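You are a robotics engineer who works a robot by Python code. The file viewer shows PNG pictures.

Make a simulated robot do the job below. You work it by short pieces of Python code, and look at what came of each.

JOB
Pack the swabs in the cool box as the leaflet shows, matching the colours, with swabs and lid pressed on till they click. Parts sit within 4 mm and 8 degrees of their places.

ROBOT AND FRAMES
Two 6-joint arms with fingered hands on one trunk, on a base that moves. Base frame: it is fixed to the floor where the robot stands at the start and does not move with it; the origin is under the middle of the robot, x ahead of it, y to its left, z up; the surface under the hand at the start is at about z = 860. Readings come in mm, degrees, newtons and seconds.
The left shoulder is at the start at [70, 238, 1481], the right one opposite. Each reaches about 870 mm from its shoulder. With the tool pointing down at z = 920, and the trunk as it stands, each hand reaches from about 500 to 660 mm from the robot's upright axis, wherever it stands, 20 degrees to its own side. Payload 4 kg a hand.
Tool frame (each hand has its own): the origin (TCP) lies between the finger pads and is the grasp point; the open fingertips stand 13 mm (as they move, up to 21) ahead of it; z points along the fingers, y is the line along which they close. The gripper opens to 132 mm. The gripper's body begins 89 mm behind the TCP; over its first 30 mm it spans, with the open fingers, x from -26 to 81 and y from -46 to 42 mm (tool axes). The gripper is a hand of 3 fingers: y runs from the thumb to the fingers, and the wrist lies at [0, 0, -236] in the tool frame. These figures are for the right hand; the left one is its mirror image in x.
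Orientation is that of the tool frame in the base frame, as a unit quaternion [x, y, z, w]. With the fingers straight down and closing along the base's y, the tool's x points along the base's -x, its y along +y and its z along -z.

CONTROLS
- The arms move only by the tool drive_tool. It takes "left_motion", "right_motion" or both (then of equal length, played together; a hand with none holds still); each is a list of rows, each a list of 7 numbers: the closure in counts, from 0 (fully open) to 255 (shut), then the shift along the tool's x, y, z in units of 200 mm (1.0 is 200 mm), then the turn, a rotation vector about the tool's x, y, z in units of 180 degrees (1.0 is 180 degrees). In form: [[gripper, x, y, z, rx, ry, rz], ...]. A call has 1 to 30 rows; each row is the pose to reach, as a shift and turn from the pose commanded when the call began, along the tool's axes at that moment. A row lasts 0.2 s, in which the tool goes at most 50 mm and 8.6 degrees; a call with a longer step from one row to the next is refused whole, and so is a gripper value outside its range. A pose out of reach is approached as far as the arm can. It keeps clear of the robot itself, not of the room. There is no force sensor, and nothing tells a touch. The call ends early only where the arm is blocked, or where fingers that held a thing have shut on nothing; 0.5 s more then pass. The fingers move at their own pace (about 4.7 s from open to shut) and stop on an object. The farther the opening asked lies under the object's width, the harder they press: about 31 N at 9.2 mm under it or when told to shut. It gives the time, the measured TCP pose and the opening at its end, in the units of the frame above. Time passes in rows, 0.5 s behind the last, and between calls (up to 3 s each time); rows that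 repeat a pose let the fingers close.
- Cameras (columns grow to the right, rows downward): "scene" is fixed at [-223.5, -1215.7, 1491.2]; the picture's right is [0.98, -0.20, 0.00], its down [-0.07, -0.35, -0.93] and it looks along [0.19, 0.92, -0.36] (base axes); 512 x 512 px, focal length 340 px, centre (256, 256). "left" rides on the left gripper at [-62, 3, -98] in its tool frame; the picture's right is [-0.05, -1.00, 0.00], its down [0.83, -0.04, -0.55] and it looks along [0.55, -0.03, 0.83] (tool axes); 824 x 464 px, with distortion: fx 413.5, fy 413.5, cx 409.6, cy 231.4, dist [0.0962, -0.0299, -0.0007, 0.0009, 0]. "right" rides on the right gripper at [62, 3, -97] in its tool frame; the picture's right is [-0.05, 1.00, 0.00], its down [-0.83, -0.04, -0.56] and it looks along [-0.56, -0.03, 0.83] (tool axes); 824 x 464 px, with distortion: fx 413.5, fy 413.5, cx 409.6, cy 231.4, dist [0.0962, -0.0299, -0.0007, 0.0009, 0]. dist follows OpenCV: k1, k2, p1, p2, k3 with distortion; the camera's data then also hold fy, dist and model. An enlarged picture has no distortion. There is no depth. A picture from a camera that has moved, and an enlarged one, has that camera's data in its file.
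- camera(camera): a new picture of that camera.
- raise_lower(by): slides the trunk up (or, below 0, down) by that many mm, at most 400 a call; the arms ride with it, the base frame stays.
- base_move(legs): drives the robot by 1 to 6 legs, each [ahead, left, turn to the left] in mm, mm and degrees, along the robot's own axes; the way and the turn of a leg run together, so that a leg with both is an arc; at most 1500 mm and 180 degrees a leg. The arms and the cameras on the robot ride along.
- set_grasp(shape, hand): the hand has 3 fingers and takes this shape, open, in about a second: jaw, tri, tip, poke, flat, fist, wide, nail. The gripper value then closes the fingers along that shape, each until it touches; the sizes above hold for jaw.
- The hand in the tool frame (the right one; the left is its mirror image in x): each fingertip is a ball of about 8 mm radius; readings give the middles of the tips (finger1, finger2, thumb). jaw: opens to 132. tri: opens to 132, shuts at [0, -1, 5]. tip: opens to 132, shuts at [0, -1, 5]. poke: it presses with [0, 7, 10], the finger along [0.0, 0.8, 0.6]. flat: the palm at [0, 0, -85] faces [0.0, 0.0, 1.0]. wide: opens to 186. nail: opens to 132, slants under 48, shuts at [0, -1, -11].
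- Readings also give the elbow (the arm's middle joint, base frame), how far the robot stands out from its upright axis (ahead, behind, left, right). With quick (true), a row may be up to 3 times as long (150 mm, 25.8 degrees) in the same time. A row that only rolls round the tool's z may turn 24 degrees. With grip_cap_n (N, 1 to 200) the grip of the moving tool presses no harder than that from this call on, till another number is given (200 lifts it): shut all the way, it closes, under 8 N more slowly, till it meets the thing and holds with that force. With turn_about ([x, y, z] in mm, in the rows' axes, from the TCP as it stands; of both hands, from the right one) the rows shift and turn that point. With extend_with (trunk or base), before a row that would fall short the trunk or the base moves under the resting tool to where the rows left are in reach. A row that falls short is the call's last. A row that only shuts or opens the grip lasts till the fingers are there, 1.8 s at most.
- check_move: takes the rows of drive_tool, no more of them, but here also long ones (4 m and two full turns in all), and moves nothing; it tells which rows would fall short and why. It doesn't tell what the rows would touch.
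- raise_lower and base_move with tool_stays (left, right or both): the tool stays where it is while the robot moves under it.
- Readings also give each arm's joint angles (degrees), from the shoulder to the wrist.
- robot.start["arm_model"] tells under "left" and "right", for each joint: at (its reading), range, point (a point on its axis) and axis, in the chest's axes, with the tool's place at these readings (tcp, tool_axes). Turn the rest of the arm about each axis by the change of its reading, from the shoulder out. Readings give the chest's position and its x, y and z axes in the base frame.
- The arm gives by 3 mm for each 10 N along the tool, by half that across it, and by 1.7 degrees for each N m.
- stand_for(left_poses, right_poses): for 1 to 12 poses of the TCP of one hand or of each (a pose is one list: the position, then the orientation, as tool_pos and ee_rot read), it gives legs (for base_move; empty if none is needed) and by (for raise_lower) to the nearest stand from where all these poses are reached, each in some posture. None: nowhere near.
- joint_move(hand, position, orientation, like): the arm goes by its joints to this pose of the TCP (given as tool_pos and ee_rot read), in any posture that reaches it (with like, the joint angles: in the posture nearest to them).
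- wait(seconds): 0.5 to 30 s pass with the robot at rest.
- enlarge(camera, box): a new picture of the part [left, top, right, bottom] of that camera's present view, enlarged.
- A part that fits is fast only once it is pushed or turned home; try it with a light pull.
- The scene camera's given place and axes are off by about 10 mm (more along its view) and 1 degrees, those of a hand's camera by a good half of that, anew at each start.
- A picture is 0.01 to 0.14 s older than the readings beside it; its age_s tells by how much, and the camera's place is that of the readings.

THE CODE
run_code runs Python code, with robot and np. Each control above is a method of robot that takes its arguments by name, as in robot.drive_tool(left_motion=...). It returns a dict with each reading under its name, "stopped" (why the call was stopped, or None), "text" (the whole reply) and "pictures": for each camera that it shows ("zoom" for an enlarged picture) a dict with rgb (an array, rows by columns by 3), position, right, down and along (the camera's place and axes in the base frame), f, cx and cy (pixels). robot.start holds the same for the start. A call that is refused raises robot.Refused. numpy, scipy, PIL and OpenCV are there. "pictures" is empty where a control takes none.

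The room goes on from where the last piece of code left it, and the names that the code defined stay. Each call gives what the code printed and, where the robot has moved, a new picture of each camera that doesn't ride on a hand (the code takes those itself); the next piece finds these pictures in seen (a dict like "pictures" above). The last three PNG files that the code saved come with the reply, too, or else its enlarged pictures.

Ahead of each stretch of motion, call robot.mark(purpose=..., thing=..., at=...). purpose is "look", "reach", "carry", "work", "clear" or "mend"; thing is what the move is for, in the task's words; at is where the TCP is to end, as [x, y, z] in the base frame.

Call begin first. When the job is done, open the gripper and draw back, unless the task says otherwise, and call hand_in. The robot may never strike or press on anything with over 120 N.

Request:
begin()

```text
The code runs in /workdir/runs/start0.
time_s: 0.0
left_tool_pos: [555.3, 156.4, 1087.2]
left_ee_rot: [0.0, 1.0, 0.0, -0.001]
left_width: 131.8
left_shape: jaw
left_fingertips: [[-12.6, 74.0, 5.8], [12.1, 74.1, 5.1], [0.5, -75.4, 3.5]]
left_joint angles: [29.7, -12.1, 0.0, 84.2, -11.5, -113.9, 91.3]
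left_elbow: [250.1, 170.5, 1225.5]
right_tool_pos: [505.3, -298.6, 985.5]
right_ee_rot: [0.0, 1.0, 0.0, -0.001]
right_width: 132.2
right_shape: jaw
right_fingertips: [[11.9, 73.4, 4.7], [-11.9, 74.2, 5.3], [-0.2, -75.1, 4.3]]
right_joint angles: [16.2, 9.2, 0.0, 86.0, 9.0, -102.2, -90.7]
right_elbow: [188.0, -285.3, 1187.5]
trunk travel left (down, up): [-927.0, 13.0]
robot x, y, heading: [-1.6, 1.6, -0.0]
stands out: [642.0, 235.0, 302.0, 383.0]
chest position: [4.2, -0.5, 1481.6]
chest axes: [[1.0, 0.0, -0.0027], [0.0, 1.0, 0.0005], [0.0027, -0.0005, 1.0]]
at 0 s; pictures: scene
```

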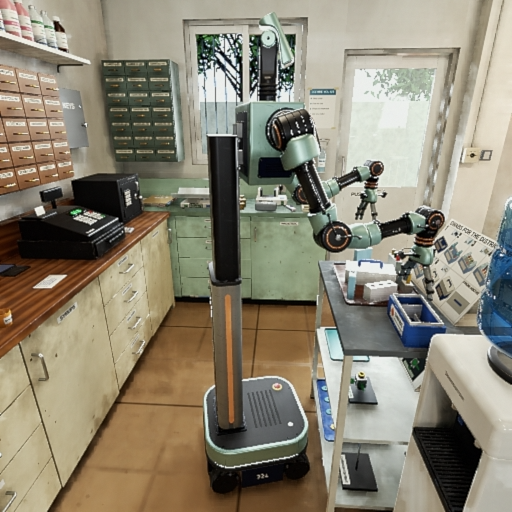

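```python
from PIL import Image
import cv2
def save(p,n):
    Image.fromarray(p['rgb'].astype(np.uint8)).save(n)
z=robot.enlarge(camera='scene',box=[320,200,512,392]); save(z['pictures']['zoom'],'z.png'); print(z['text'])
l=robot.camera(camera='left'); save(l['pictures']['left'],'l.png')
r=robot.camera(camera='right'); save(r['pictures']['right'],'r.png')
print({k:v for k,v in r['pictures']['right'].items() if k!='rgb'})
print({k:v for k,v in z['pictures']['zoom'].items() if k!='rgb'}, z['pictures']['zoom']['rgb'].shape)
print(robot.start.keys()); print(robot.start['arm_model'])
```

```text
2.67 times; it has an f, cx and cy of its own
{'position': array([ 441.9, -293.9, 1083.1]), 'right': array([ 5.130e-02,  9.987e-01, -3.000e-04]), 'down': array([ 0.8311, -0.0425,  0.5545]), 'along': array([ 0.5538, -0.0287, -0.8322]), 'f': 413.5, 'cx': 409.6, 'cy': 231.4, 'fy': 413.5, 'dist': array([ 0.0962, -0.0299, -0.0007,  0.0009,  0.    ]), 'model': 'radial', 'age_s': 0.042}
{'position': array([ -223.5, -1215.7,  1491.2]), 'right': array([ 0.9801, -0.1984,  0.    ]), 'down': array([-0.0709, -0.3502, -0.934 ]), 'along': array([ 0.1853,  0.9154, -0.3573]), 'f': 906.4, 'cx': -170.7, 'cy': 149.3, 'age_s': 0.034} (512, 512, 3)
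dict_keys(['stopped', 'text', 'time_s', 'left_tool_pos', 'left_ee_rot', 'left_width', 'left_shape', 'left_fingertips', 'left_joint angles', 'left_elbow', 'right_tool_pos', 'right_ee_rot', 'right_width', 'right_shape', 'right_fingertips', 'right_joint angles', 'right_elbow', 'trunk travel left (down, up)', 'robot x, y, heading', 'stands out', 'chest position', 'chest axes', 'pictures', 'arm_model'])
{'left': {'at': [29.7, -12.13, 0.0, 84.23, -11.53, -113.95, 91.33], 'range': [[-66.0, 170.0], [-23.0, 147.0], [0.0, 0.0], [2.0, 144.0], [-164.0, 164.0], [-115.0, 115.0], [-172.0, 172.0]], 'point': [[65.9, 168.6, 0.5], [65.9, 238.4, 0.5], [112.7, 218.2, -81.0], [247.9, 170.9, -256.4], [351.8, 162.5, -241.7], [547.4, 158.0, -153.8], [547.7, 158.0, -208.8]], 'axis': [[0.0, -1.0, 0.0005], [0.8673, 0.0002, 0.4978], [0.0, 0.0, 0.0], [-0.1046, -0.9776, 0.1827], [-0.9119, 0.0209, -0.41], [-0.0231, -0.9997, 0.0004], [-0.0045, 0.0005, 1.0]], 'slides': [False, False, False, False, False, False, False], 'tcp': [548.5, 157.9, -390.1], 'tool_axes': [[-1.0, -0.0001, -0.0045], [-0.0001, 1.0, -0.0005], [0.0045, -0.0005, -1.0]]}, 'right': {'at': [16.24, 9.16, 0.0, 86.03, 8.98, -102.21, -90.67], 'range': [[-66.0, 170.0], [-23.0, 147.0], [0.0, 0.0], [2.0, 144.0], [-164.0, 164.0], [-115.0, 115.0], [-172.0, 172.0]], 'point': [[65.9, -167.1, 0.7], [65.9, -236.9, 0.7], [92.7, -252.3, -90.3], [184.0, -288.1, -294.4], [288.8, -294.0, -301.4], [498.3, -296.3, -255.1], [498.5, -296.4, -310.1]], 'axis': [[0.0, -1.0, 0.0005], [-0.9593, -0.0001, -0.2822], [0.0, 0.0, 0.0], [-0.0449, -0.9872, 0.1532], [0.9763, -0.0109, 0.2159], [-0.0114, -0.9999, 0.0008], [0.0045, -0.0008, -1.0]], 'slides': [False, False, False, False, False, False, False], 'tcp': [499.3, -296.5, -491.5], 'tool_axes': [[-1.0, -0.0003, -0.0045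], [-0.0003, 1.0, -0.0008], [0.0045, -0.0008, -1.0]]}}
at 0 s; pictures: z.png, l.png, r.png
```

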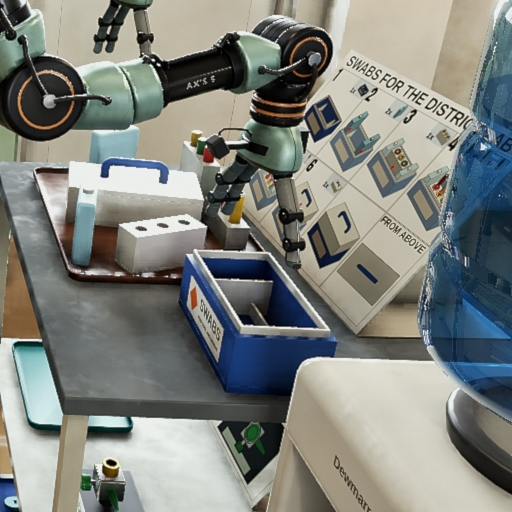

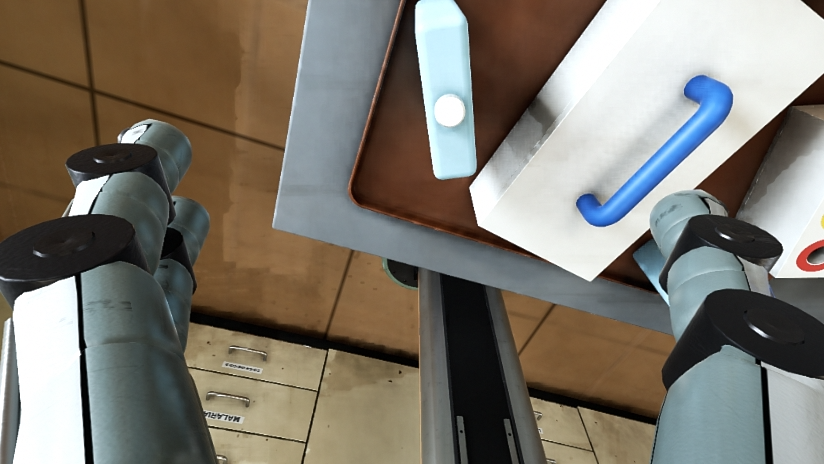

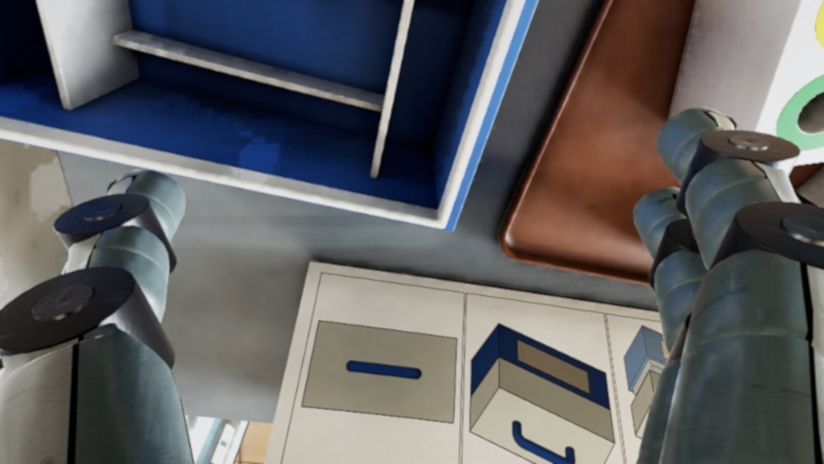

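```python
def zoom(cam,box,n,up=None):
    z=robot.enlarge(camera=cam,box=box); p=z['pictures']['zoom']
    im=Image.fromarray(p['rgb'].astype(np.uint8))
    if up: im=im.resize((int(im.width*up),int(im.height*up)),Image.LANCZOS)
    im.save(n); return p
L0=l['pictures']['left']; R0=r['pictures']['right']
z1=zoom('scene',[425,212,505,292],'z1.png',2)
z2=zoom('scene',[405,250,490,335],'z2.png',2)
z3=zoom('scene',[335,235,420,320],'z3.png',2)
print({k:v for k,v in L0.items() if k!='rgb'})
```

```text
{'position': array([ 616.3,  159.4, 1186. ]), 'right': array([ 5.250e-02, -9.986e-01, -7.000e-04]), 'down': array([-0.83 , -0.044,  0.556]), 'along': array([-0.5553, -0.0286, -0.8312]), 'f': 413.5, 'cx': 409.6, 'cy': 231.4, 'fy': 413.5, 'dist': array([ 0.0962, -0.0299, -0.0007,  0.0009,  0.    ]), 'model': 'radial', 'age_s': 0.047}
at 0 s; pictures: z1.png, z2.png, z3.png
```

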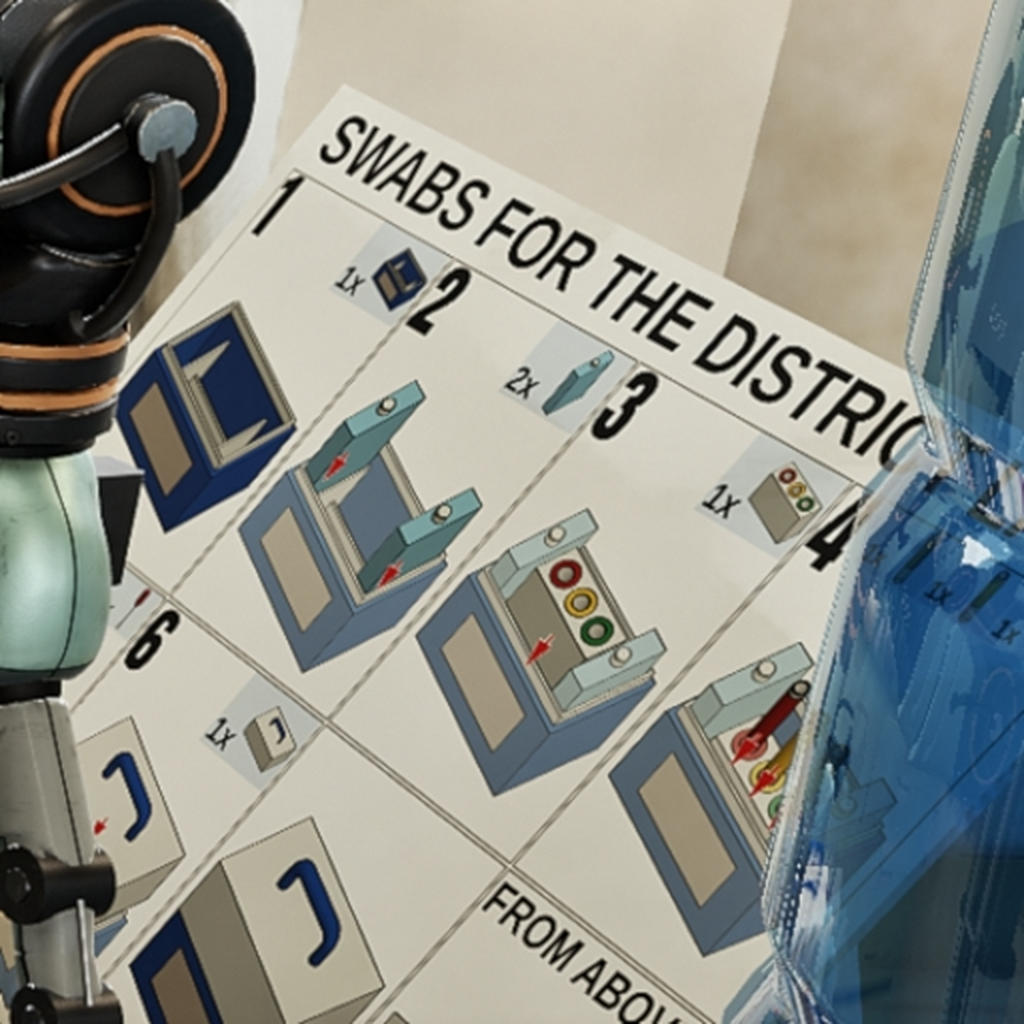

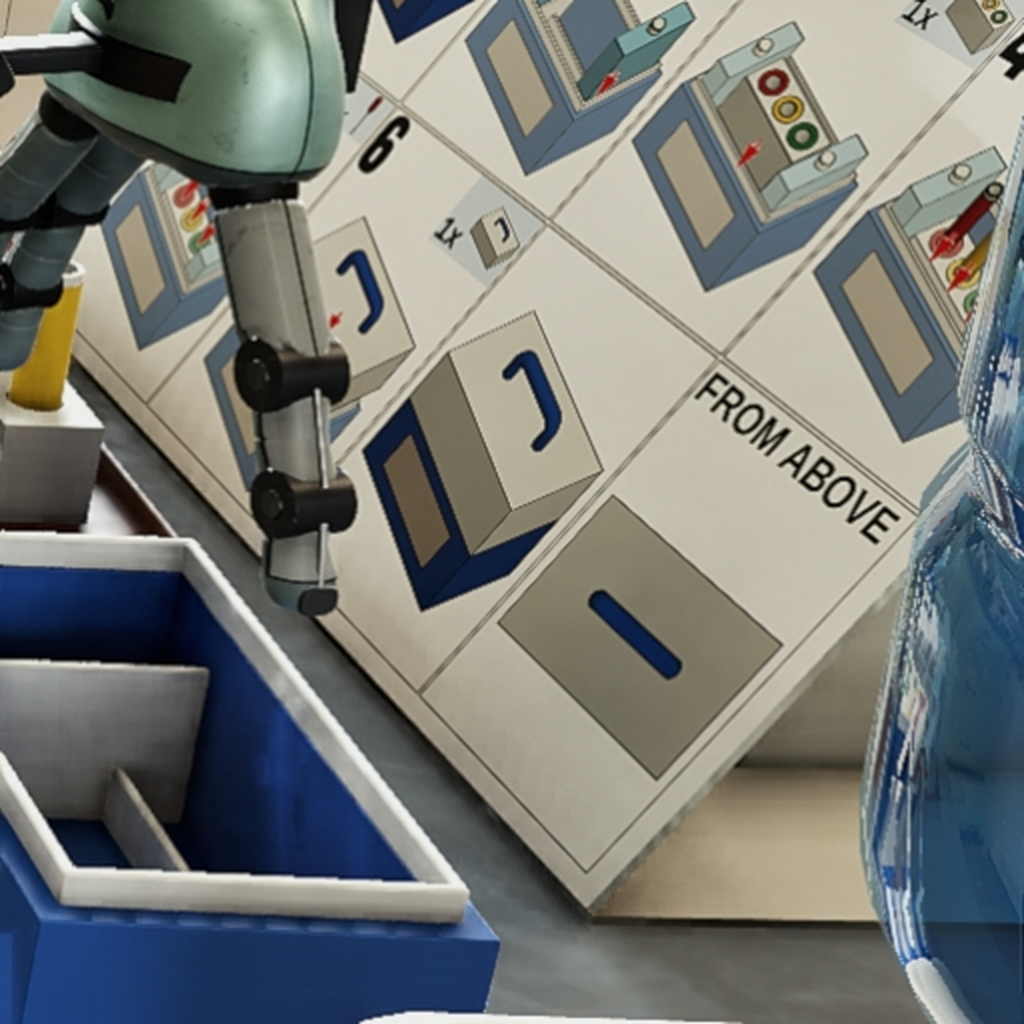

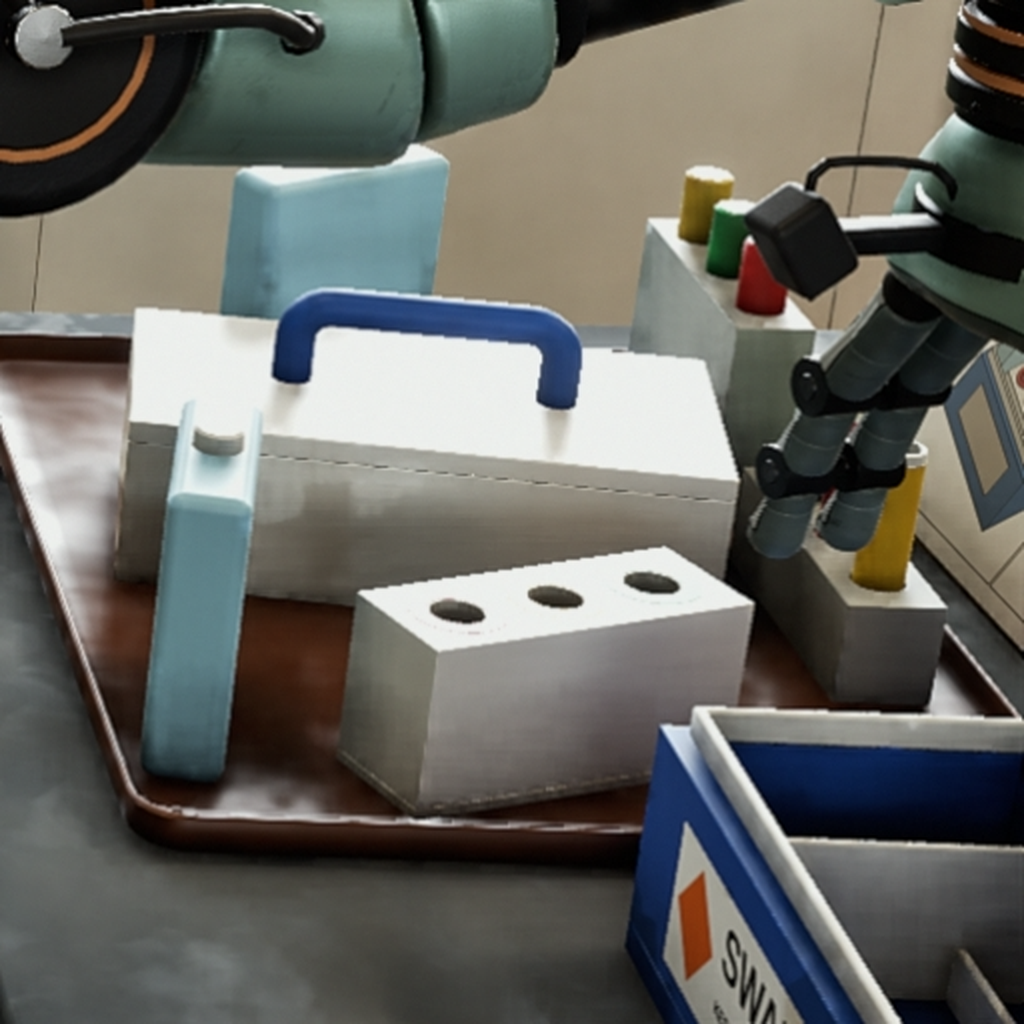

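```python
z4=zoom('scene',[378,282,463,367],'z4.png',2)
z5=zoom('scene',[380,240,430,290],'z5.png',2)
z6=zoom('scene',[462,235,512,285],'z6.png',2)
```

```text
at 0 s; pictures: z4.png, z5.png, z6.png
```

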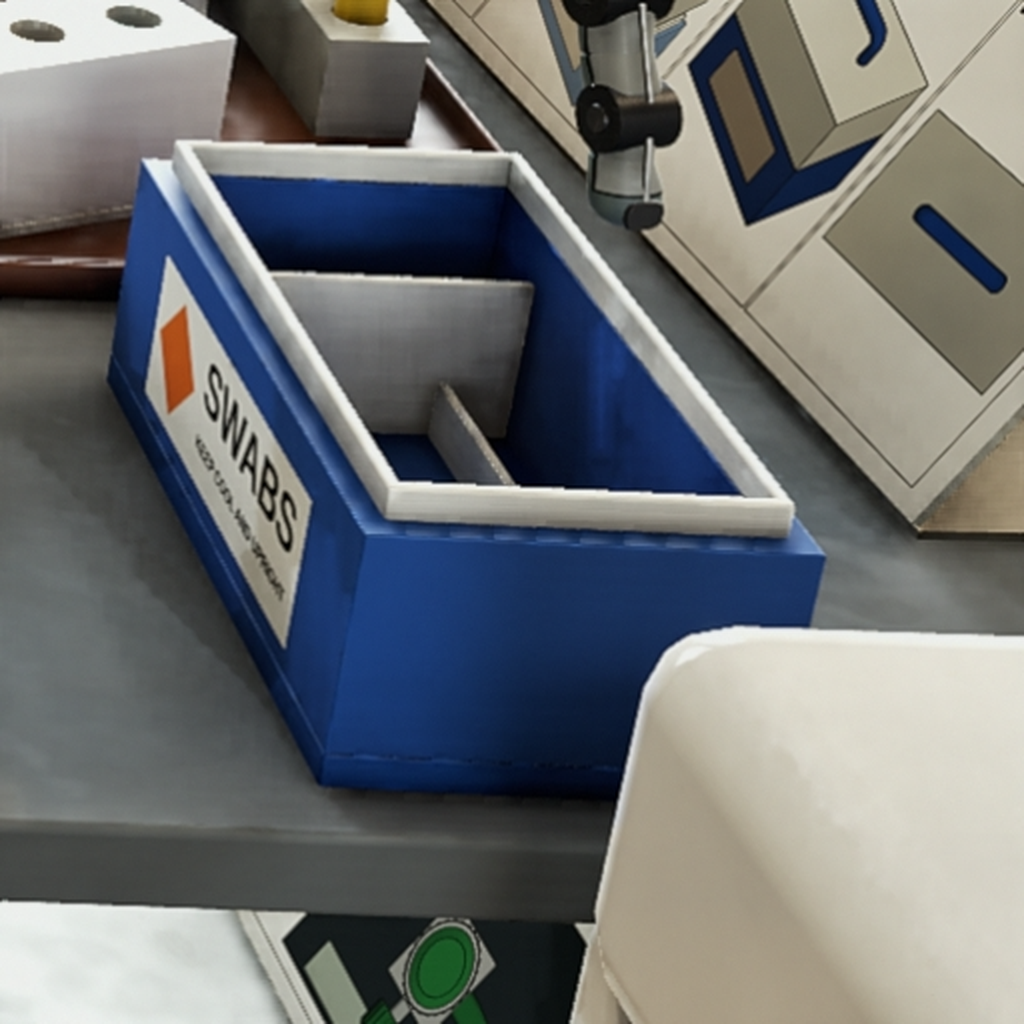

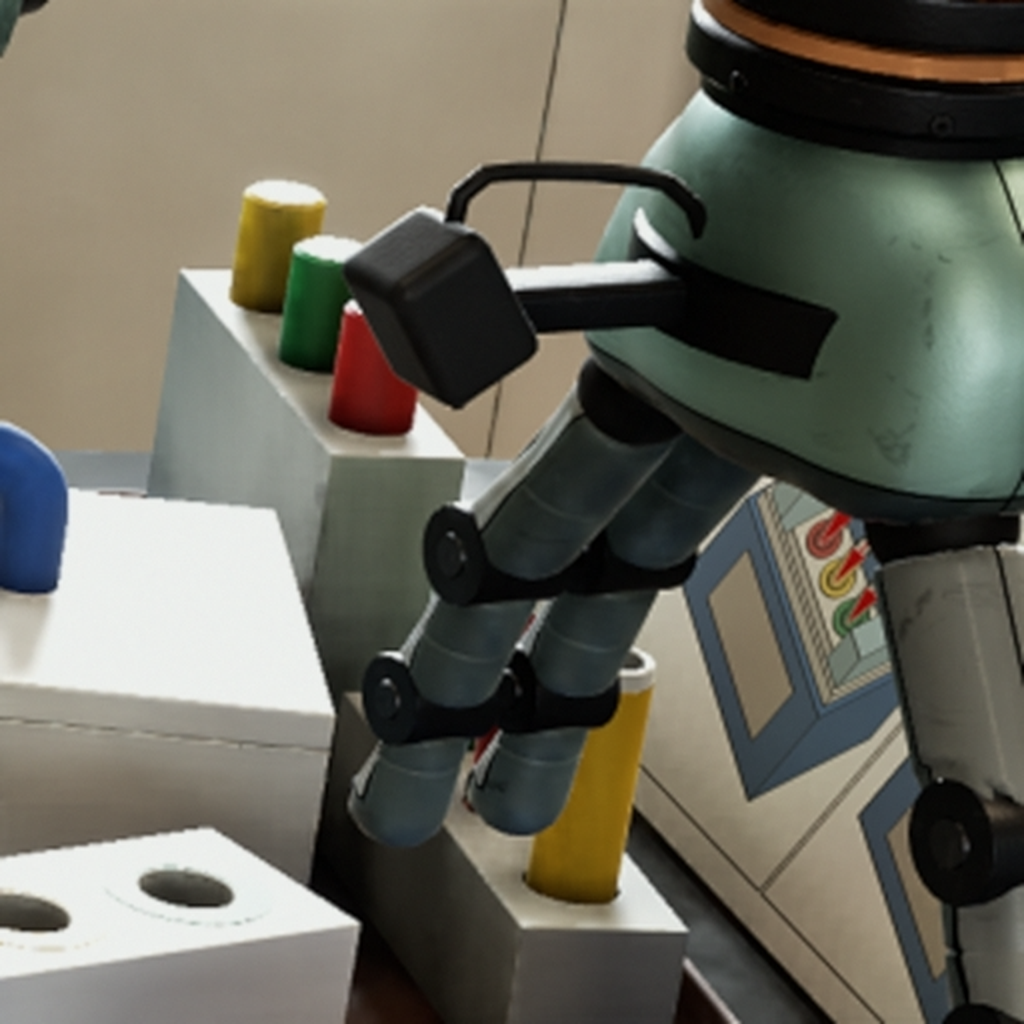

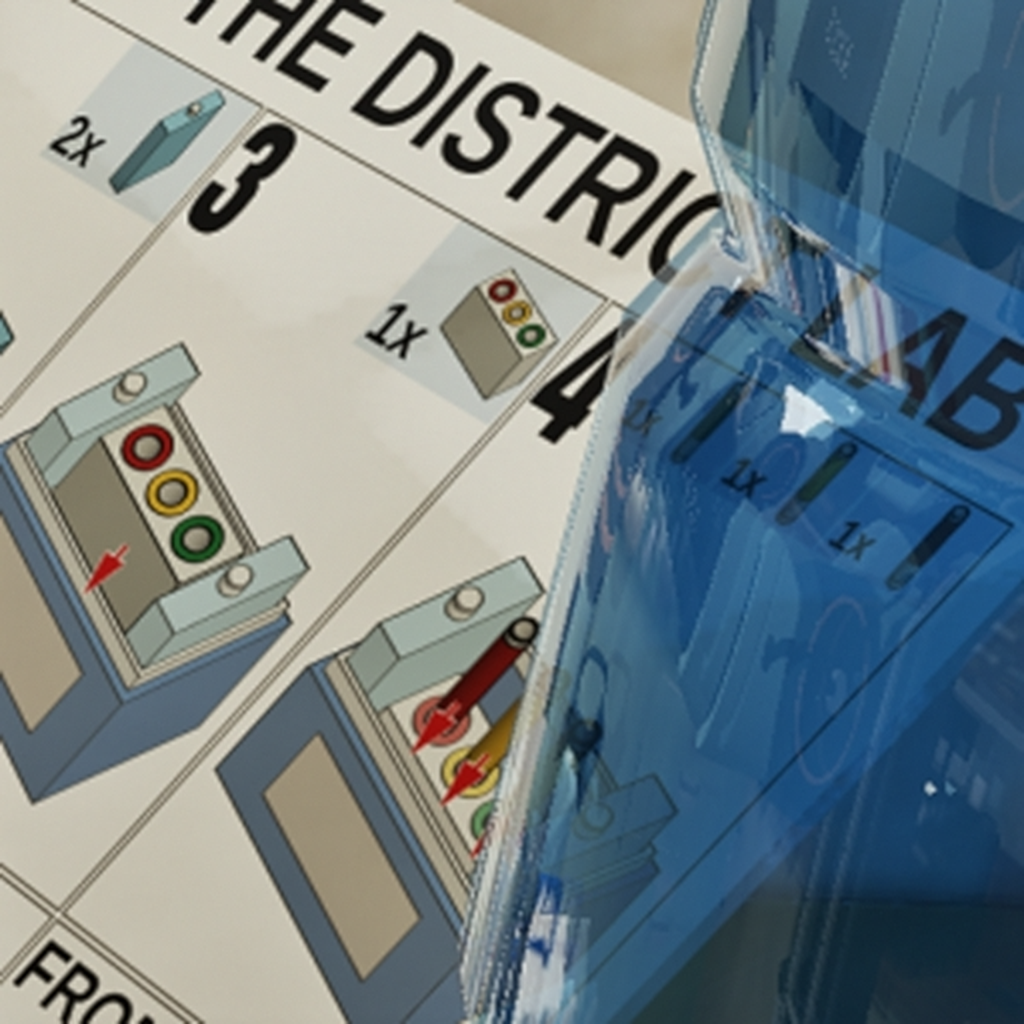

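```python
from scipy.spatial.transform import Rotation as Rot
from scipy.optimize import least_squares
np.set_printoptions(precision=1,suppress=True,linewidth=160)
def camR(p):
    M=np.array([p['right'],p['down'],p['along']],float).T
    U,_,Vt=np.linalg.svd(M); return U@Vt
def ray(p,uv,s=1):
    u,v=uv[0]/s,uv[1]/s
    if p.get('dist') is not None:
        K=np.array([[p['f'],0,p['cx']],[0,p.get('fy',p['f']),p['cy']],[0,0,1]])
        x,y=cv2.undistortPoints(np.array([[[u,v]]],float),K,np.array(p['dist']))[0,0]
    else: x,y=(u-p['cx'])/p['f'],(v-p['cy'])/p['f']
    d=camR(p)@np.array([x,y,1.]); return np.array(p['position'],float),d/np.linalg.norm(d)
def onz(p,uv,z,s=1):
    o,d=ray(p,uv,s); return o+d*(z-o[2])/d[2]
def proj(p,P,s=1):
    P=np.atleast_2d(np.array(P,float)); c=(P-np.array(p['position']))@camR(p)
    K=np.array([[p['f'],0,p['cx']],[0,p.get('fy',p['f']),p['cy']],[0,0,1]])
    d=np.array(p['dist']) if p.get('dist') is not None else np.zeros(5)
    return cv2.projectPoints(c,np.zeros(3),np.zeros(3),K,d)[0][:,0]*s
def tri(*rays):
    A=np.zeros((3,3));b=np.zeros(3)
    for o,d in rays:
        M=np.eye(3)-np.outer(d,d);A+=M;b+=M@o
    P=np.linalg.solve(A,b)
    return P,[round(float(np.linalg.norm(np.cross(P-o,d))),1) for o,d in rays]
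print('box rim far-left corner',tri(ray(z4,(516,153),2),ray(R0,(444,228))))
print('box bottom near', onz(z4,(322,785),860,2), onz(z4,(107,378),860,2))
for z in (935,945):
  print(z,'rim',[onz(z4,q,z,2) for q in [(176,141),(516,153),(794,501),(390,487)]])
print('rack bottom',[onz(z3,q,863,2) for q in [(338,758),(415,815)]])
for z in (920,930):
  print(z,'rack top',[onz(z3,q,z,2) for q in [(357,592),(438,652),(754,602),(664,547)]])
print('pack1 cap',tri(ray(z3,(218,430),2),ray(L0,(450,110))))
print('pack1 bottom',onz(z3,(145,775),863,2),onz(z3,(222,780),863,2))
print('lid corner',tri(ray(z3,(135,309),2),ray(L0,(590,281))))
print('lid corner',tri(ray(z3,(130,423),2),ray(L0,(478,224))))
print('handle foot',tri(ray(z3,(291,378),2),ray(L0,(586,205))), tri(ray(z3,(556,404),2),ray(L0,(698,90))))
print('tube stand',onz(z3,(835,705),863,2),onz(z3,(930,708),863,2))
print('leaflet', onz(z2,(590,915),860,2), onz(R0,(310,262),860))
```

```text
box rim far-left corner (array([ 546.5, -286.7,  936.5]), [7.2, 7.2])
box bottom near [ 394.6 -452.7  860. ] [ 451.6 -259.7  860. ]
935 rim [array([ 466. , -254.1,  935. ]), array([ 559.3, -280.8,  935. ]), array([ 506.9, -461.7,  935. ]), array([ 411.8, -435.8,  935. ])]
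945 rim [array([ 453.6, -271.4,  945. ]), array([ 545.2, -297.6,  945. ]), array([ 493.7, -475.3,  945. ]), array([ 400.4, -449.9,  945. ])]
rack bottom [array([ 421.7, -139.1,  863. ]), array([ 427. , -179.1,  863. ])]
920 rack top [array([ 424. , -134.1,  920. ]), array([ 427.6, -178.6,  920. ]), array([ 544.6, -166. ,  920. ]), array([ 539.6, -122.7,  920. ])]
930 rack top [array([ 412.7, -153. ,  930. ]), array([ 416.2, -196.8,  930. ]), array([ 531.2, -184.4,  930. ]), array([ 526.3, -141.9,  930. ])]
pack1 cap (array([512.7, 123.5, 858.9]), [2.2, 2.2])
pack1 bottom [ 355.1 -137.4  863. ] [ 377.9 -145.5  863. ]
lid corner (array([421.9,  21.8, 955.2]), [4.1, 4.1])
lid corner (array([441.2,  86.2, 890.7]), [11.9, 11.9])
handle foot (array([476.7,  24.2, 926.8]), [4.8, 4.8]) (array([556.1, -17.8, 925.9]), [4.6, 4.6])
tube stand [ 602.2 -137.5  863. ] [ 631.9 -145.7  863. ]
leaflet [ 628.3 -379.8  860. ] [ 611.8 -370.4  860. ]
at 0 s; pictures: none, as the robot has not moved
```

```python
AM=robot.start['arm_model']; ST=dict(robot.start)
def fk(h,q):
    m=AM[h]; R=np.eye(3); t=np.zeros(3); pts=[]
    for i in range(7):
        p=np.array(m['point'][i]); a=np.array(m['axis'][i]); pts.append(R@p+t)
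        if i==2: continue
        Ri=Rot.from_rotvec(a/np.linalg.norm(a)*np.radians(q[i]-m['at'][i])).as_matrix()
        t=t+R@(p-Ri@p); R=R@Ri
    return R@np.array(m['tcp'])+t, R@np.array(m['tool_axes']).T, pts
idx=[0,1,3,4,5,6]
def ik(h,P,Rt,base=(0,0,0),zc=1481.6,q0=None):
    Rb=Rot.from_euler('z',base[2],degrees=True).as_matrix()
    c=np.array([base[0],base[1],zc])+Rb@np.array([5.8,-2,0])
    Pc=Rb.T@(np.array(P)-c)+np.array([0,0,4]); Rc=Rb.T@Rt
    m=AM[h]; q0=np.array(m['at'] if q0 is None else q0,float); rg=np.array(m['range'])[idx]
    def f(x):
        q=np.zeros(7); q[idx]=x; p,R,_=fk(h,q)
        return np.r_[p-Pc,200*Rot.from_matrix(R.T@Rc).as_rotvec()]
    s=least_squares(f,q0[idx],method='lm',max_nfev=200)
    x=(s.x+180)%360-180
    marg=np.minimum(x-rg[:,0],rg[:,1]-x)
    return x,np.linalg.norm(s.fun),marg
RD=np.diag([-1.,1,-1])
def Rdown(yaw): return Rot.from_euler('z',yaw,degrees=True).as_matrix()@RD
for z in (930,1000,1060):
    print('z',z,' y from +100 to -700 step 50')
    for x in range(700,200,-50):
        s=''
        for y in range(100,-701,-50):
            q,e,mg=ik('right',[x,y,z],Rdown(0))
            s+=' . ' if e>1 else (' O ' if mg.min()>1 else ' %d '%(idx[mg.argmin()]+1))
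        print(x,s)
```

```text
z 930  y from +100 to -700 step 50
700  .  .  .  .  .  .  .  .  .  .  .  .  .  .  .  .  . 
650  .  .  .  .  .  .  .  .  .  .  .  .  .  .  .  .  . 
600  .  .  .  .  O  O  O  O  O  O  O  .  .  .  .  .  . 
550  .  2  2  O  O  O  O  O  O  O  O  O  O  .  .  .  . 
500  2  2  2  2  O  O  O  O  O  O  O  O  O  O  .  .  . 
450  2  2  2  2  O  O  O  O  O  O  O  O  O  O  O  O  . 
400  2  2  2  2  2  O  O  O  O  O  O  O  O  O  O  O  . 
350  2  2  2  2  2  O  O  O  O  O  O  O  O  O  O  O  O 
300  2  2  2  2  2  2  O  O  O  O  O  O  O  O  1  1  O 
250  2  2  2  2  2  2  O  O  O  O  O  1  1  O  O  O  1 
z 1000  y from +100 to -700 step 50
700  .  .  .  .  .  .  .  .  .  .  .  .  .  .  .  .  . 
650  .  .  .  .  .  O  O  O  O  O  .  .  .  .  .  .  . 
600  .  .  2  O  O  O  O  O  O  O  O  O  O  .  .  .  . 
550  2  2  2  2  O  O  O  O  O  O  O  O  O  O  .  .  . 
500  2  2  2  2  O  O  O  O  O  O  O  O  O  O  O  .  . 
450  2  2  2  2  2  O  O  O  O  O  O  O  O  O  O  O  . 
400  2  2  2  2  2  O  O  O  O  O  O  O  O  O  O  O  O 
350  2  2  2  2  2  2  O  O  O  O  O  O  O  O  O  1  O 
300  .  .  .  2  2  2  O  O  O  O  O  O  .  .  .  O  O 
250  .  .  .  .  2  2  O  O  O  O  .  .  .  .  .  .  . 
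z 1060  y from +100 to -700 step 50
700  .  .  .  .  .  .  .  .  .  .  .  .  .  .  .  .  . 
650  .  .  .  O  O  O  O  O  O  O  O  .  .  .  .  .  . 
600  .  2  2  O  O  O  O  O  O  O  O  O  O  O  .  .  . 
550  2  2  2  2  O  O  O  O  O  O  O  O  O  O  O  .  . 
500  2  2  2  2  2  O  6  6  6  O  O  O  O  O  O  O  . 
450  2  2  2  2  2  6  6  6  6  O  O  O  O  O  O  O  O 
400  2  2  2  2  2  2  6  6  6  O  O  O  O  O  O  O  1 
350  .  .  .  2  2  2  6  6  6  O  O  O  .  .  .  O  O 
300  .  .  .  .  2  2  6  6  O  O  .  .  .  .  .  .  . 
250  .  .  .  .  .  2  2  6  O  .  .  .  .  .  .  .  .
at 0 s; pictures: none, as the robot has not moved
```

```python
S0=robot.start['pictures']['scene']; Z0=z['pictures']['zoom'] if isinstance(z,dict) else None
print('trolley L',onz(L0,(273,227),860),onz(L0,(308,0),860),onz(L0,(670,333),860))
print('trolley scene',onz(S0,(344,350),860),onz(S0,(319,261),860))
print('tray',onz(L0,(350,195),872),onz(L0,(402,0),872),onz(R0,(503,250),872))
za=zoom('scene',[190,350,360,512],'za.png',2)
zb=zoom('scene',[290,130,460,300],'zb.png',2)
print('pack2', [onz(L0,q,958) for q in [(434,179),(476,175),(468,22),(421,30),(450,110)]])
print('lid', [onz(L0,q,922) for q in [(478,224),(590,281),(660,0),(824,75)]])
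print('rack', [onz(L0,q,922) for q in [(770,277),(818,258)]], [onz(R0,q,922) for q in [(815,115)]])
```

```text
trolley L [396.7 275.8 860. ] [582.6 226.7 860. ] [ 280.6 -141.4  860. ]
trolley scene [ 206.6 -429.1  860. ] [399.  270.2 860. ]
tray [441.4 201.8 872. ] [587.5 163.1 872. ] [ 599.4 -243.2  872. ]
pack2 [array([503.2, 138.7, 958. ]), array([507.1, 113.6, 958. ]), array([587.9, 129.6, 958. ]), array([583.4, 152.3, 958. ]), array([545.4, 133.6, 958. ])]
lid [array([449.4,  99. , 922. ]), array([398.9,   0.4, 922. ]), array([596.9,  23.5, 922. ]), array([561.7, -84.2, 922. ])]
rack [array([ 411.8, -133.7,  922. ]), array([ 431.9, -157.9,  922. ])] [array([ 504.7, -145.6,  922. ])]
at 0 s; pictures: za.png, zb.png
```

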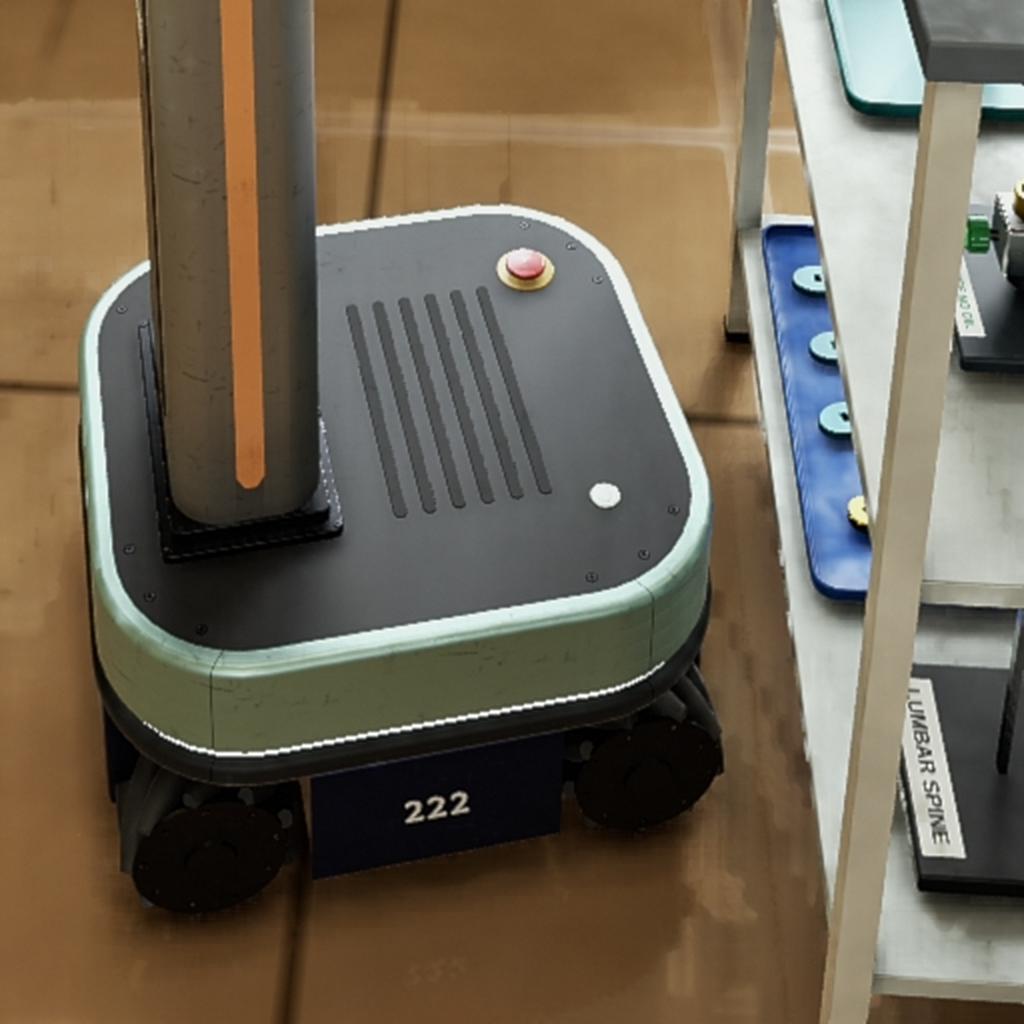

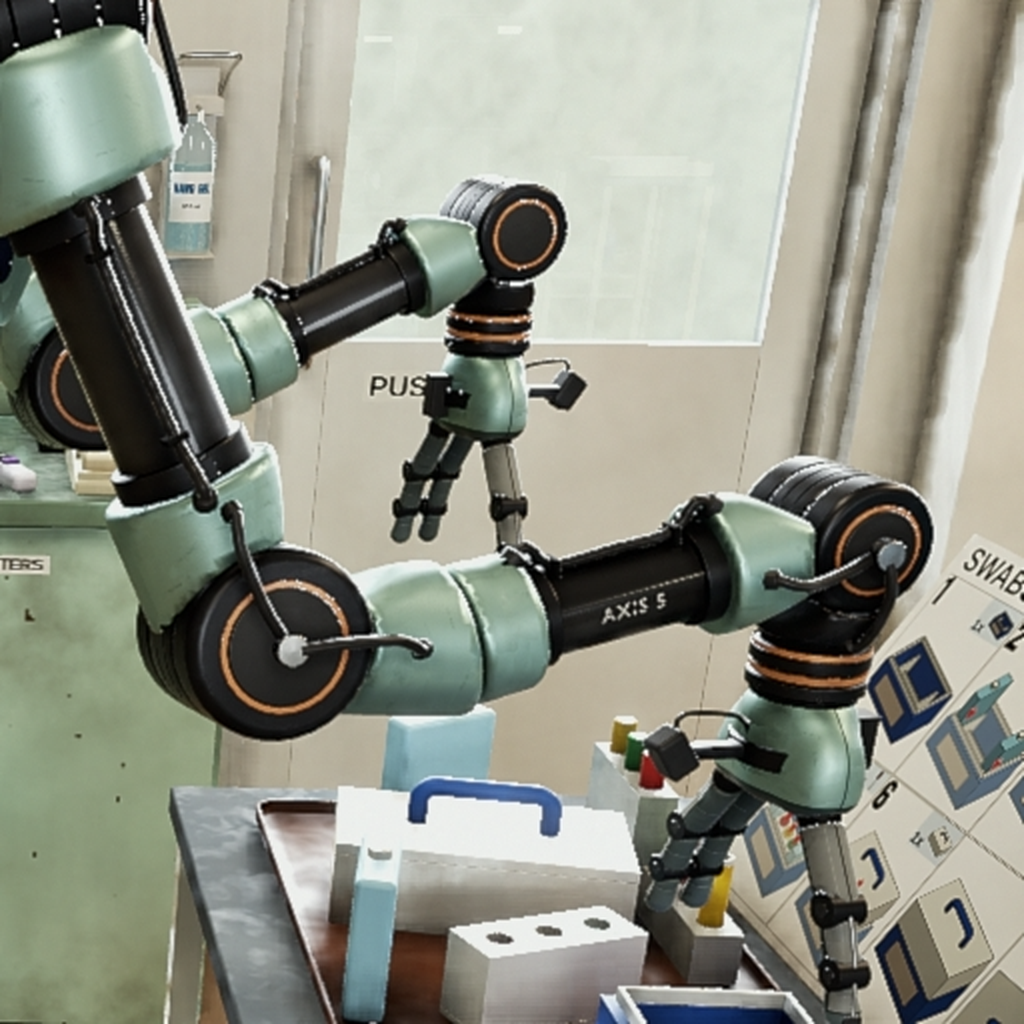

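```python
for zz in (940,955,970):
    print(zz,'swab stand top',[onz(z5,q,zz,2) for q in [(328,457),(464,459),(180,269)]])
for zz in (895,905):
    print(zz,'tube stand top',[onz(z5,q,zz,2) for q in [(519,928),(687,931),(345,693)]])
for zz in (950,960):
    print(zz,'pack1 top',[onz(z3,q,zz,2) for q in [(168,497),(252,500),(187,402),(262,408)]])
for zz in (250,290):
    print(zz,'base',[onz(za,q,zz,2) for q in [(85,340),(100,600),(215,655),(650,590),(705,490),(610,260),(500,208)]])
print('floor',onz(za,(200,908),0,2),onz(za,(645,826),0,2),onz(za,(735,342),0,2))
```

```text
940 swab stand top [array([641.1,   1.2, 940. ]), array([668.6,  -5.5, 940. ]), array([673.7, 110.6, 940. ])]
955 swab stand top [array([617.6, -31.9, 955. ]), array([644.4, -38.4, 955. ]), array([649.3,  74.5, 955. ])]
970 swab stand top [array([594.1, -65. , 970. ]), array([620.1, -71.4, 970. ]), array([624.9,  38.5, 970. ])]
895 tube stand top [array([ 606.8, -129.1,  895. ]), array([ 638.2, -136.8,  895. ]), array([638.8, -20.1, 895. ])]
905 tube stand top [array([ 592.9, -147.3,  905. ]), array([ 623.8, -154.9,  905. ]), array([624.4, -40.2, 905. ])]
950 pack1 top [array([ 365.1, -114.4,  950. ]), array([ 390.3, -121.9,  950. ]), array([406.2, -43.5, 950. ]), array([428.6, -53.3, 950. ])]
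960 pack1 top [array([ 354.2, -134.8,  960. ]), array([ 379. , -142.1,  960. ]), array([394.6, -65.2, 960. ]), array([416.6, -74.8, 960. ])]
250 base [array([-213.6,  108.8,  250. ]), array([-217.6, -138.1,  250. ]), array([-143.8, -196.9,  250. ]), array([ 161.7, -206.6,  250. ]), array([ 228.5, -132.3,  250. ]), array([229.7, 111.9, 250. ]), array([153.6, 192.8, 250. ])]
290 base [array([-214. ,   66.1,  290. ]), array([-217.8, -172.8,  290. ]), array([-146.4, -229.8,  290. ]), array([ 149.3, -239.1,  290. ]), array([ 213.9, -167.3,  290. ]), array([215.1,  69.1, 290. ]), array([141.5, 147.5, 290. ])]
floor [-162.3 -193.8    0. ] [ 171.7 -199.1   -0. ] [407.2 247.7   0. ]
at 0 s; pictures: none, as the robot has not moved
```

```python
poses={'p1':([385,-85,938],60),'p1u':([400,-110,1030],50),'p2':([545,133,938],11),'p2u':([545,125,1045],11),
'rack':([468,-150,920],6),'racku':([468,-150,1020],6),'t0':([608,-118,940],-106),'s2':([660,70,965],-106),'s2u':([660,70,1070],-106),
'lid':([505,5,950],-28),'lidu':([505,5,1060],-28),'b1':([500,-295,938],-16),'b2':([460,-435,938],-16),'b2u':([460,-435,1045],-16),
'bc':([480,-365,920],-106),'bcu':([480,-365,1075],-106),'mid':([540,-150,1075],-106)}
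def wristonly(P,base,zc):
    # quick analytic-ish via ik
    return None
def evalstand(base,zc,verbose=False):
    out=[]
    for k,(P,yw) in poses.items():
        q,e,mg=ik('right',P,Rdown(yw),base,zc,q0=[16,9,0,86,9,-102,-90-yw+base[2]])
        mg=mg.copy(); mg[2]=min(q[2]-25,144-q[2])*0.5 if q[2]<80 else 144-q[2]
        m=mg.min() if e<1 else -12-e
        out.append(m)
        if verbose: print(k,q,round(e,1),round(m,1))
    return np.array(out)
def clear(base):
    ph=np.radians(base[2]+15); return 312-(0.966*base[0]-0.259*base[1])-(140*abs(np.cos(ph))+115*abs(np.sin(ph))+90)
from scipy.optimize import minimize
def cost(v):
    return -evalstand(v[:3],v[3]).min()+max(0,55-clear(v[:3]))*0.5+max(0,v[3]-1490)
s=minimize(cost,[10,220,10,1475],method='Nelder-Mead',options=dict(maxfev=150,initial_simplex=np.array([[10,220,10,1475],[40,220,10,1475],[10,260,10,1475],[10,220,18,1475],[10,220,10,1455]])))
print(s.x,s.fun,clear(s.x[:3])); evalstand(s.x[:3],s.x[3],True)
```

```text
[  41.5  245.7    5.6 1490. ] 2.0666335227210197 74.00116760864893
p1 [ -21.7   31.3  110.5   29.   -86.3 -133.9] 0.0 28.7
p1u [ -22.8   54.6  120.9   48.9  -86.8 -109.6] 0.0 23.1
p2 [ 13.3 -11.   79.3 -10.7 -93.  -93.4] 0.0 12.0
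p2u [  15.5  -12.7   95.9  -13.1 -111.4  -96.8] 0.0 3.6
rack [ -5.7  33.4  88.8  33.5 -83.4 -91.1] 0.0 31.6
racku [ -8.1  46.7 104.6  46.2 -92.2 -79.8] 0.0 22.8
t0 [ 24.   20.8  60.3  18.9 -86.2  11.5] 0.0 17.6
s2 [ 35.9  -0.4  51.5  -0.3 -87.5  21.9] 0.0 13.2
s2u [  36.5   -0.5   69.5   -0.4 -106.2   21.8] 0.0 8.8
lid [  3.4   8.1  94.5   8.2 -98.  -55.7] 0.0 17.0
lidu [   7.6   10.9  109.7   12.2 -117.1  -52.3] 0.0 -2.1
b1 [  5.3  45.1  64.1  46.4 -77.2 -86.9] 0.0 19.5
b2 [  25.6   50.    20.9   48.4  -67.3 -119.2] 0.0 -2.0
b2u [   1.5   66.    55.3   69.   -78.  -100.5] 0.0 15.1
bc [ 11.2  47.   45.5  49.4 -70.8 -11.2] 0.0 10.3
bcu [-51.9 107.6  74.8 123.3 -44.9   0.9] 0.0 14.1
mid [  10.4   39.9   96.    40.8 -105.2   25.6] 0.0 9.8
at 0 s; pictures: none, as the robot has not moved
```

```python
for b in [(25,215,4),(35,225,0),(40,225,3),(40,210,6)]:
    print(b,round(clear(b)),dict(zip(poses,evalstand(b,1481).round())))
def quat(R): return Rot.from_matrix(R).as_quat().tolist()
pl=[list(map(float,poses[k][0]))+quat(Rdown(poses[k][1])) for k in ['p1','p2','p2u','rack','t0','s2','s2u','lid','b2','b2u','bc','bcu']]
print(robot.stand_for(right_poses=pl)['text'])
```

```text
(25, 215, 4) 84 {'p1': np.float64(21.0), 'p1u': np.float64(12.0), 'p2': np.float64(7.0), 'p2u': np.float64(4.0), 'rack': np.float64(26.0), 'racku': np.float64(13.0), 't0': np.float64(16.0), 's2': np.float64(7.0), 's2u': np.float64(12.0), 'lid': np.float64(16.0), 'lidu': np.float64(-4.0), 'b1': np.float64(21.0), 'b2': np.float64(6.0), 'b2u': np.float64(-4.0), 'bc': np.float64(13.0), 'bcu': np.float64(11.0), 'mid': np.float64(4.0)}
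(35, 225, 0) 81 {'p1': np.float64(19.0), 'p1u': np.float64(8.0), 'p2': np.float64(4.0), 'p2u': np.float64(0.0), 'rack': np.float64(25.0), 'racku': np.float64(10.0), 't0': np.float64(14.0), 's2': np.float64(5.0), 's2u': np.float64(13.0), 'lid': np.float64(16.0), 'lidu': np.float64(-3.0), 'b1': np.float64(20.0), 'b2': np.float64(3.0), 'b2u': np.float64(17.0), 'bc': np.float64(12.0), 'bcu': np.float64(21.0), 'mid': np.float64(2.0)}
(40, 225, 3) 73 {'p1': np.float64(22.0), 'p1u': np.float64(14.0), 'p2': np.float64(7.0), 'p2u': np.float64(3.0), 'rack': np.float64(26.0), 'racku': np.float64(14.0), 't0': np.float64(18.0), 's2': np.float64(11.0), 's2u': np.float64(10.0), 'lid': np.float64(15.0), 'lidu': np.float64(-4.0), 'b1': np.float64(21.0), 'b2': np.float64(6.0), 'b2u': np.float64(-4.0), 'bc': np.float64(14.0), 'bcu': np.float64(12.0), 'mid': np.float64(4.0)}
(40, 210, 6) 66 {'p1': np.float64(23.0), 'p1u': np.float64(18.0), 'p2': np.float64(8.0), 'p2u': np.float64(4.0), 'rack': np.float64(28.0), 'racku': np.float64(17.0), 't0': np.float64(20.0), 's2': np.float64(13.0), 's2u': np.float64(8.0), 'lid': np.float64(15.0), 'lidu': np.float64(-5.0), 'b1': np.float64(24.0), 'b2': np.float64(11.0), 'b2u': np.float64(21.0), 'bc': np.float64(17.0), 'bcu': np.float64(42.0), 'mid': np.float64(5.0)}
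legs: None
by: None
at 0 s; pictures: scene
```

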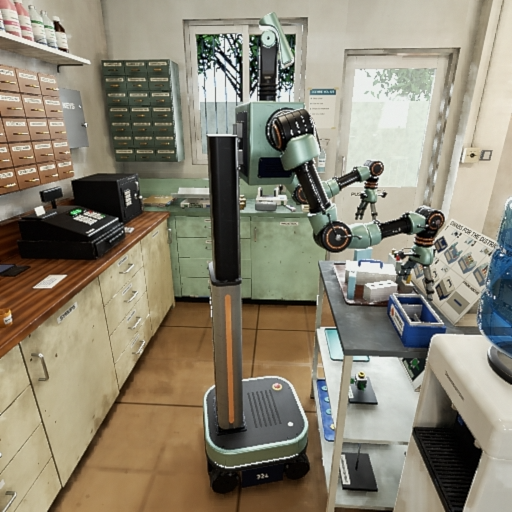

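```python
def sf(ks):
    pl=[list(map(float,poses[k][0]))+quat(Rdown(poses[k][1])) for k in ks]
    print(ks,robot.stand_for(right_poses=pl)['text'].replace('\n',' '))
sf(['p1','p1u','b2','b2u']); sf(['p2','p2u','b1']); sf(['rack','racku','bc','t0']); sf(['s2','s2u','bc','bcu']); sf(['p2','p2u','b1','rack','racku','bc','t0','s2','s2u','bcu','lid'])
```

```text
['p1', 'p1u', 'b2', 'b2u'] legs: [[-75.0, 0.0, 0.0], [0.0, 0.0, 15.0]] by: 0.0
['p2', 'p2u', 'b1'] legs: [[0.0, 150.0, 0.0], [0.0, 0.0, 30.0]] by: 0.0
['rack', 'racku', 'bc', 't0'] legs: [[0.0, 75.0, 0.0], [0.0, 0.0, 15.0]] by: -100.0
['s2', 's2u', 'bc', 'bcu'] legs: None by: None
['p2', 'p2u', 'b1', 'rack', 'racku', 'bc', 't0', 's2', 's2u', 'bcu', 'lid'] legs: None by: None
at 0 s; pictures: scene
```

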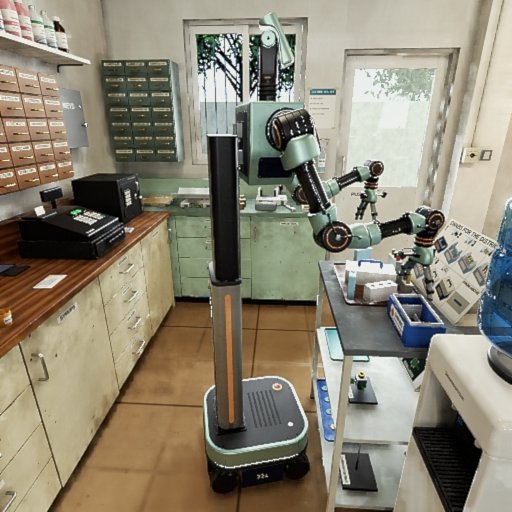

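```python
LOG=[]
def show(r,h='right'):
    R=Rot.from_quat(r[h+'_ee_rot']).as_matrix()
    e=Rot.from_matrix(R@RD.T).as_euler('zyx',degrees=True)
    print('t',r['time_s'],'stop',r['stopped'],'pos',r[h+'_tool_pos'],'yaw/p/r',np.round(e,2).tolist(),'w',r[h+'_width'],'q',r[h+'_joint angles'],'tips',r[h+'_fingertips'],'chest',r['chest position'],'base',r['robot x, y, heading'])
robot.mark(purpose='reach',thing='first ice pack',at=[385,-85,940])
r=robot.base_move(legs=[[48,206,7]],tool_stays='right'); LOG.append(r); show(r); print(r['text'])
PICS={}
def snap(n,cam='right'):
    c=robot.camera(camera=cam); p=c['pictures'][cam]; p=dict(p); p['read']=LOG[-1]; PICS[n]=p
    Image.fromarray(p['rgb'].astype(np.uint8)).resize((1648,928),Image.LANCZOS).save(n+'.png'); return p
p=snap('a0'); print(p['position'])
z7=zoom('scene',[400,245,460,305],'z7.png',2)
```

```text
t 5.0 stop None pos [505.8, -299.4, 986.3] yaw/p/r [0.34, 0.12, 0.23] w 132.2 q [-0.4, 51.6, 0.0, 79.0, 52.3, -82.8, -91.9] tips [[11.9, 73.4, 4.7], [-11.9, 74.2, 5.3], [-0.2, -75.1, 4.3]] chest [40.1, 205.9, 1481.1] base [36.8, 206.9, 6.9]
time_s: 5.0
left_tool_pos: [567.0, 430.1, 1088.5]
left_ee_rot: [-0.062, 0.998, 0.001, -0.001]
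left_width: 131.8
left_shape: jaw
left_fingertips: [[-12.6, 74.0, 5.8], [12.1, 74.1, 5.1], [0.5, -75.4, 3.5]]
left_joint angles: [29.8, -12.1, 0.0, 84.0, -11.5, -113.9, 91.4]
left_elbow: [263.9, 406.9, 1226.4]
right_tool_pos: [505.8, -299.4, 986.3]
right_ee_rot: [-0.003, 1.0, 0.002, -0.001]
right_width: 132.2
right_shape: jaw
right_fingertips: [[11.9, 73.4, 4.7], [-11.9, 74.2, 5.3], [-0.2, -75.1, 4.3]]
right_joint angles: [-0.4, 51.6, 0.0, 79.0, 52.3, -82.8, -91.9]
right_elbow: [194.1, -264.7, 1284.6]
trunk travel left (down, up): [-927.0, 13.0]
robot x, y, heading: [36.8, 206.9, 6.9]
stands out: [642.0, 257.0, 300.0, 646.0]
chest position: [40.1, 205.9, 1481.1]
chest axes: [[0.9925, 0.1222, -0.0024], [-0.1222, 0.9925, 0.0017], [0.0026, -0.0014, 1.0]]
[ 444.1 -295.2 1083.4]
at 5 s; pictures: scene, a0.png, z7.png
```

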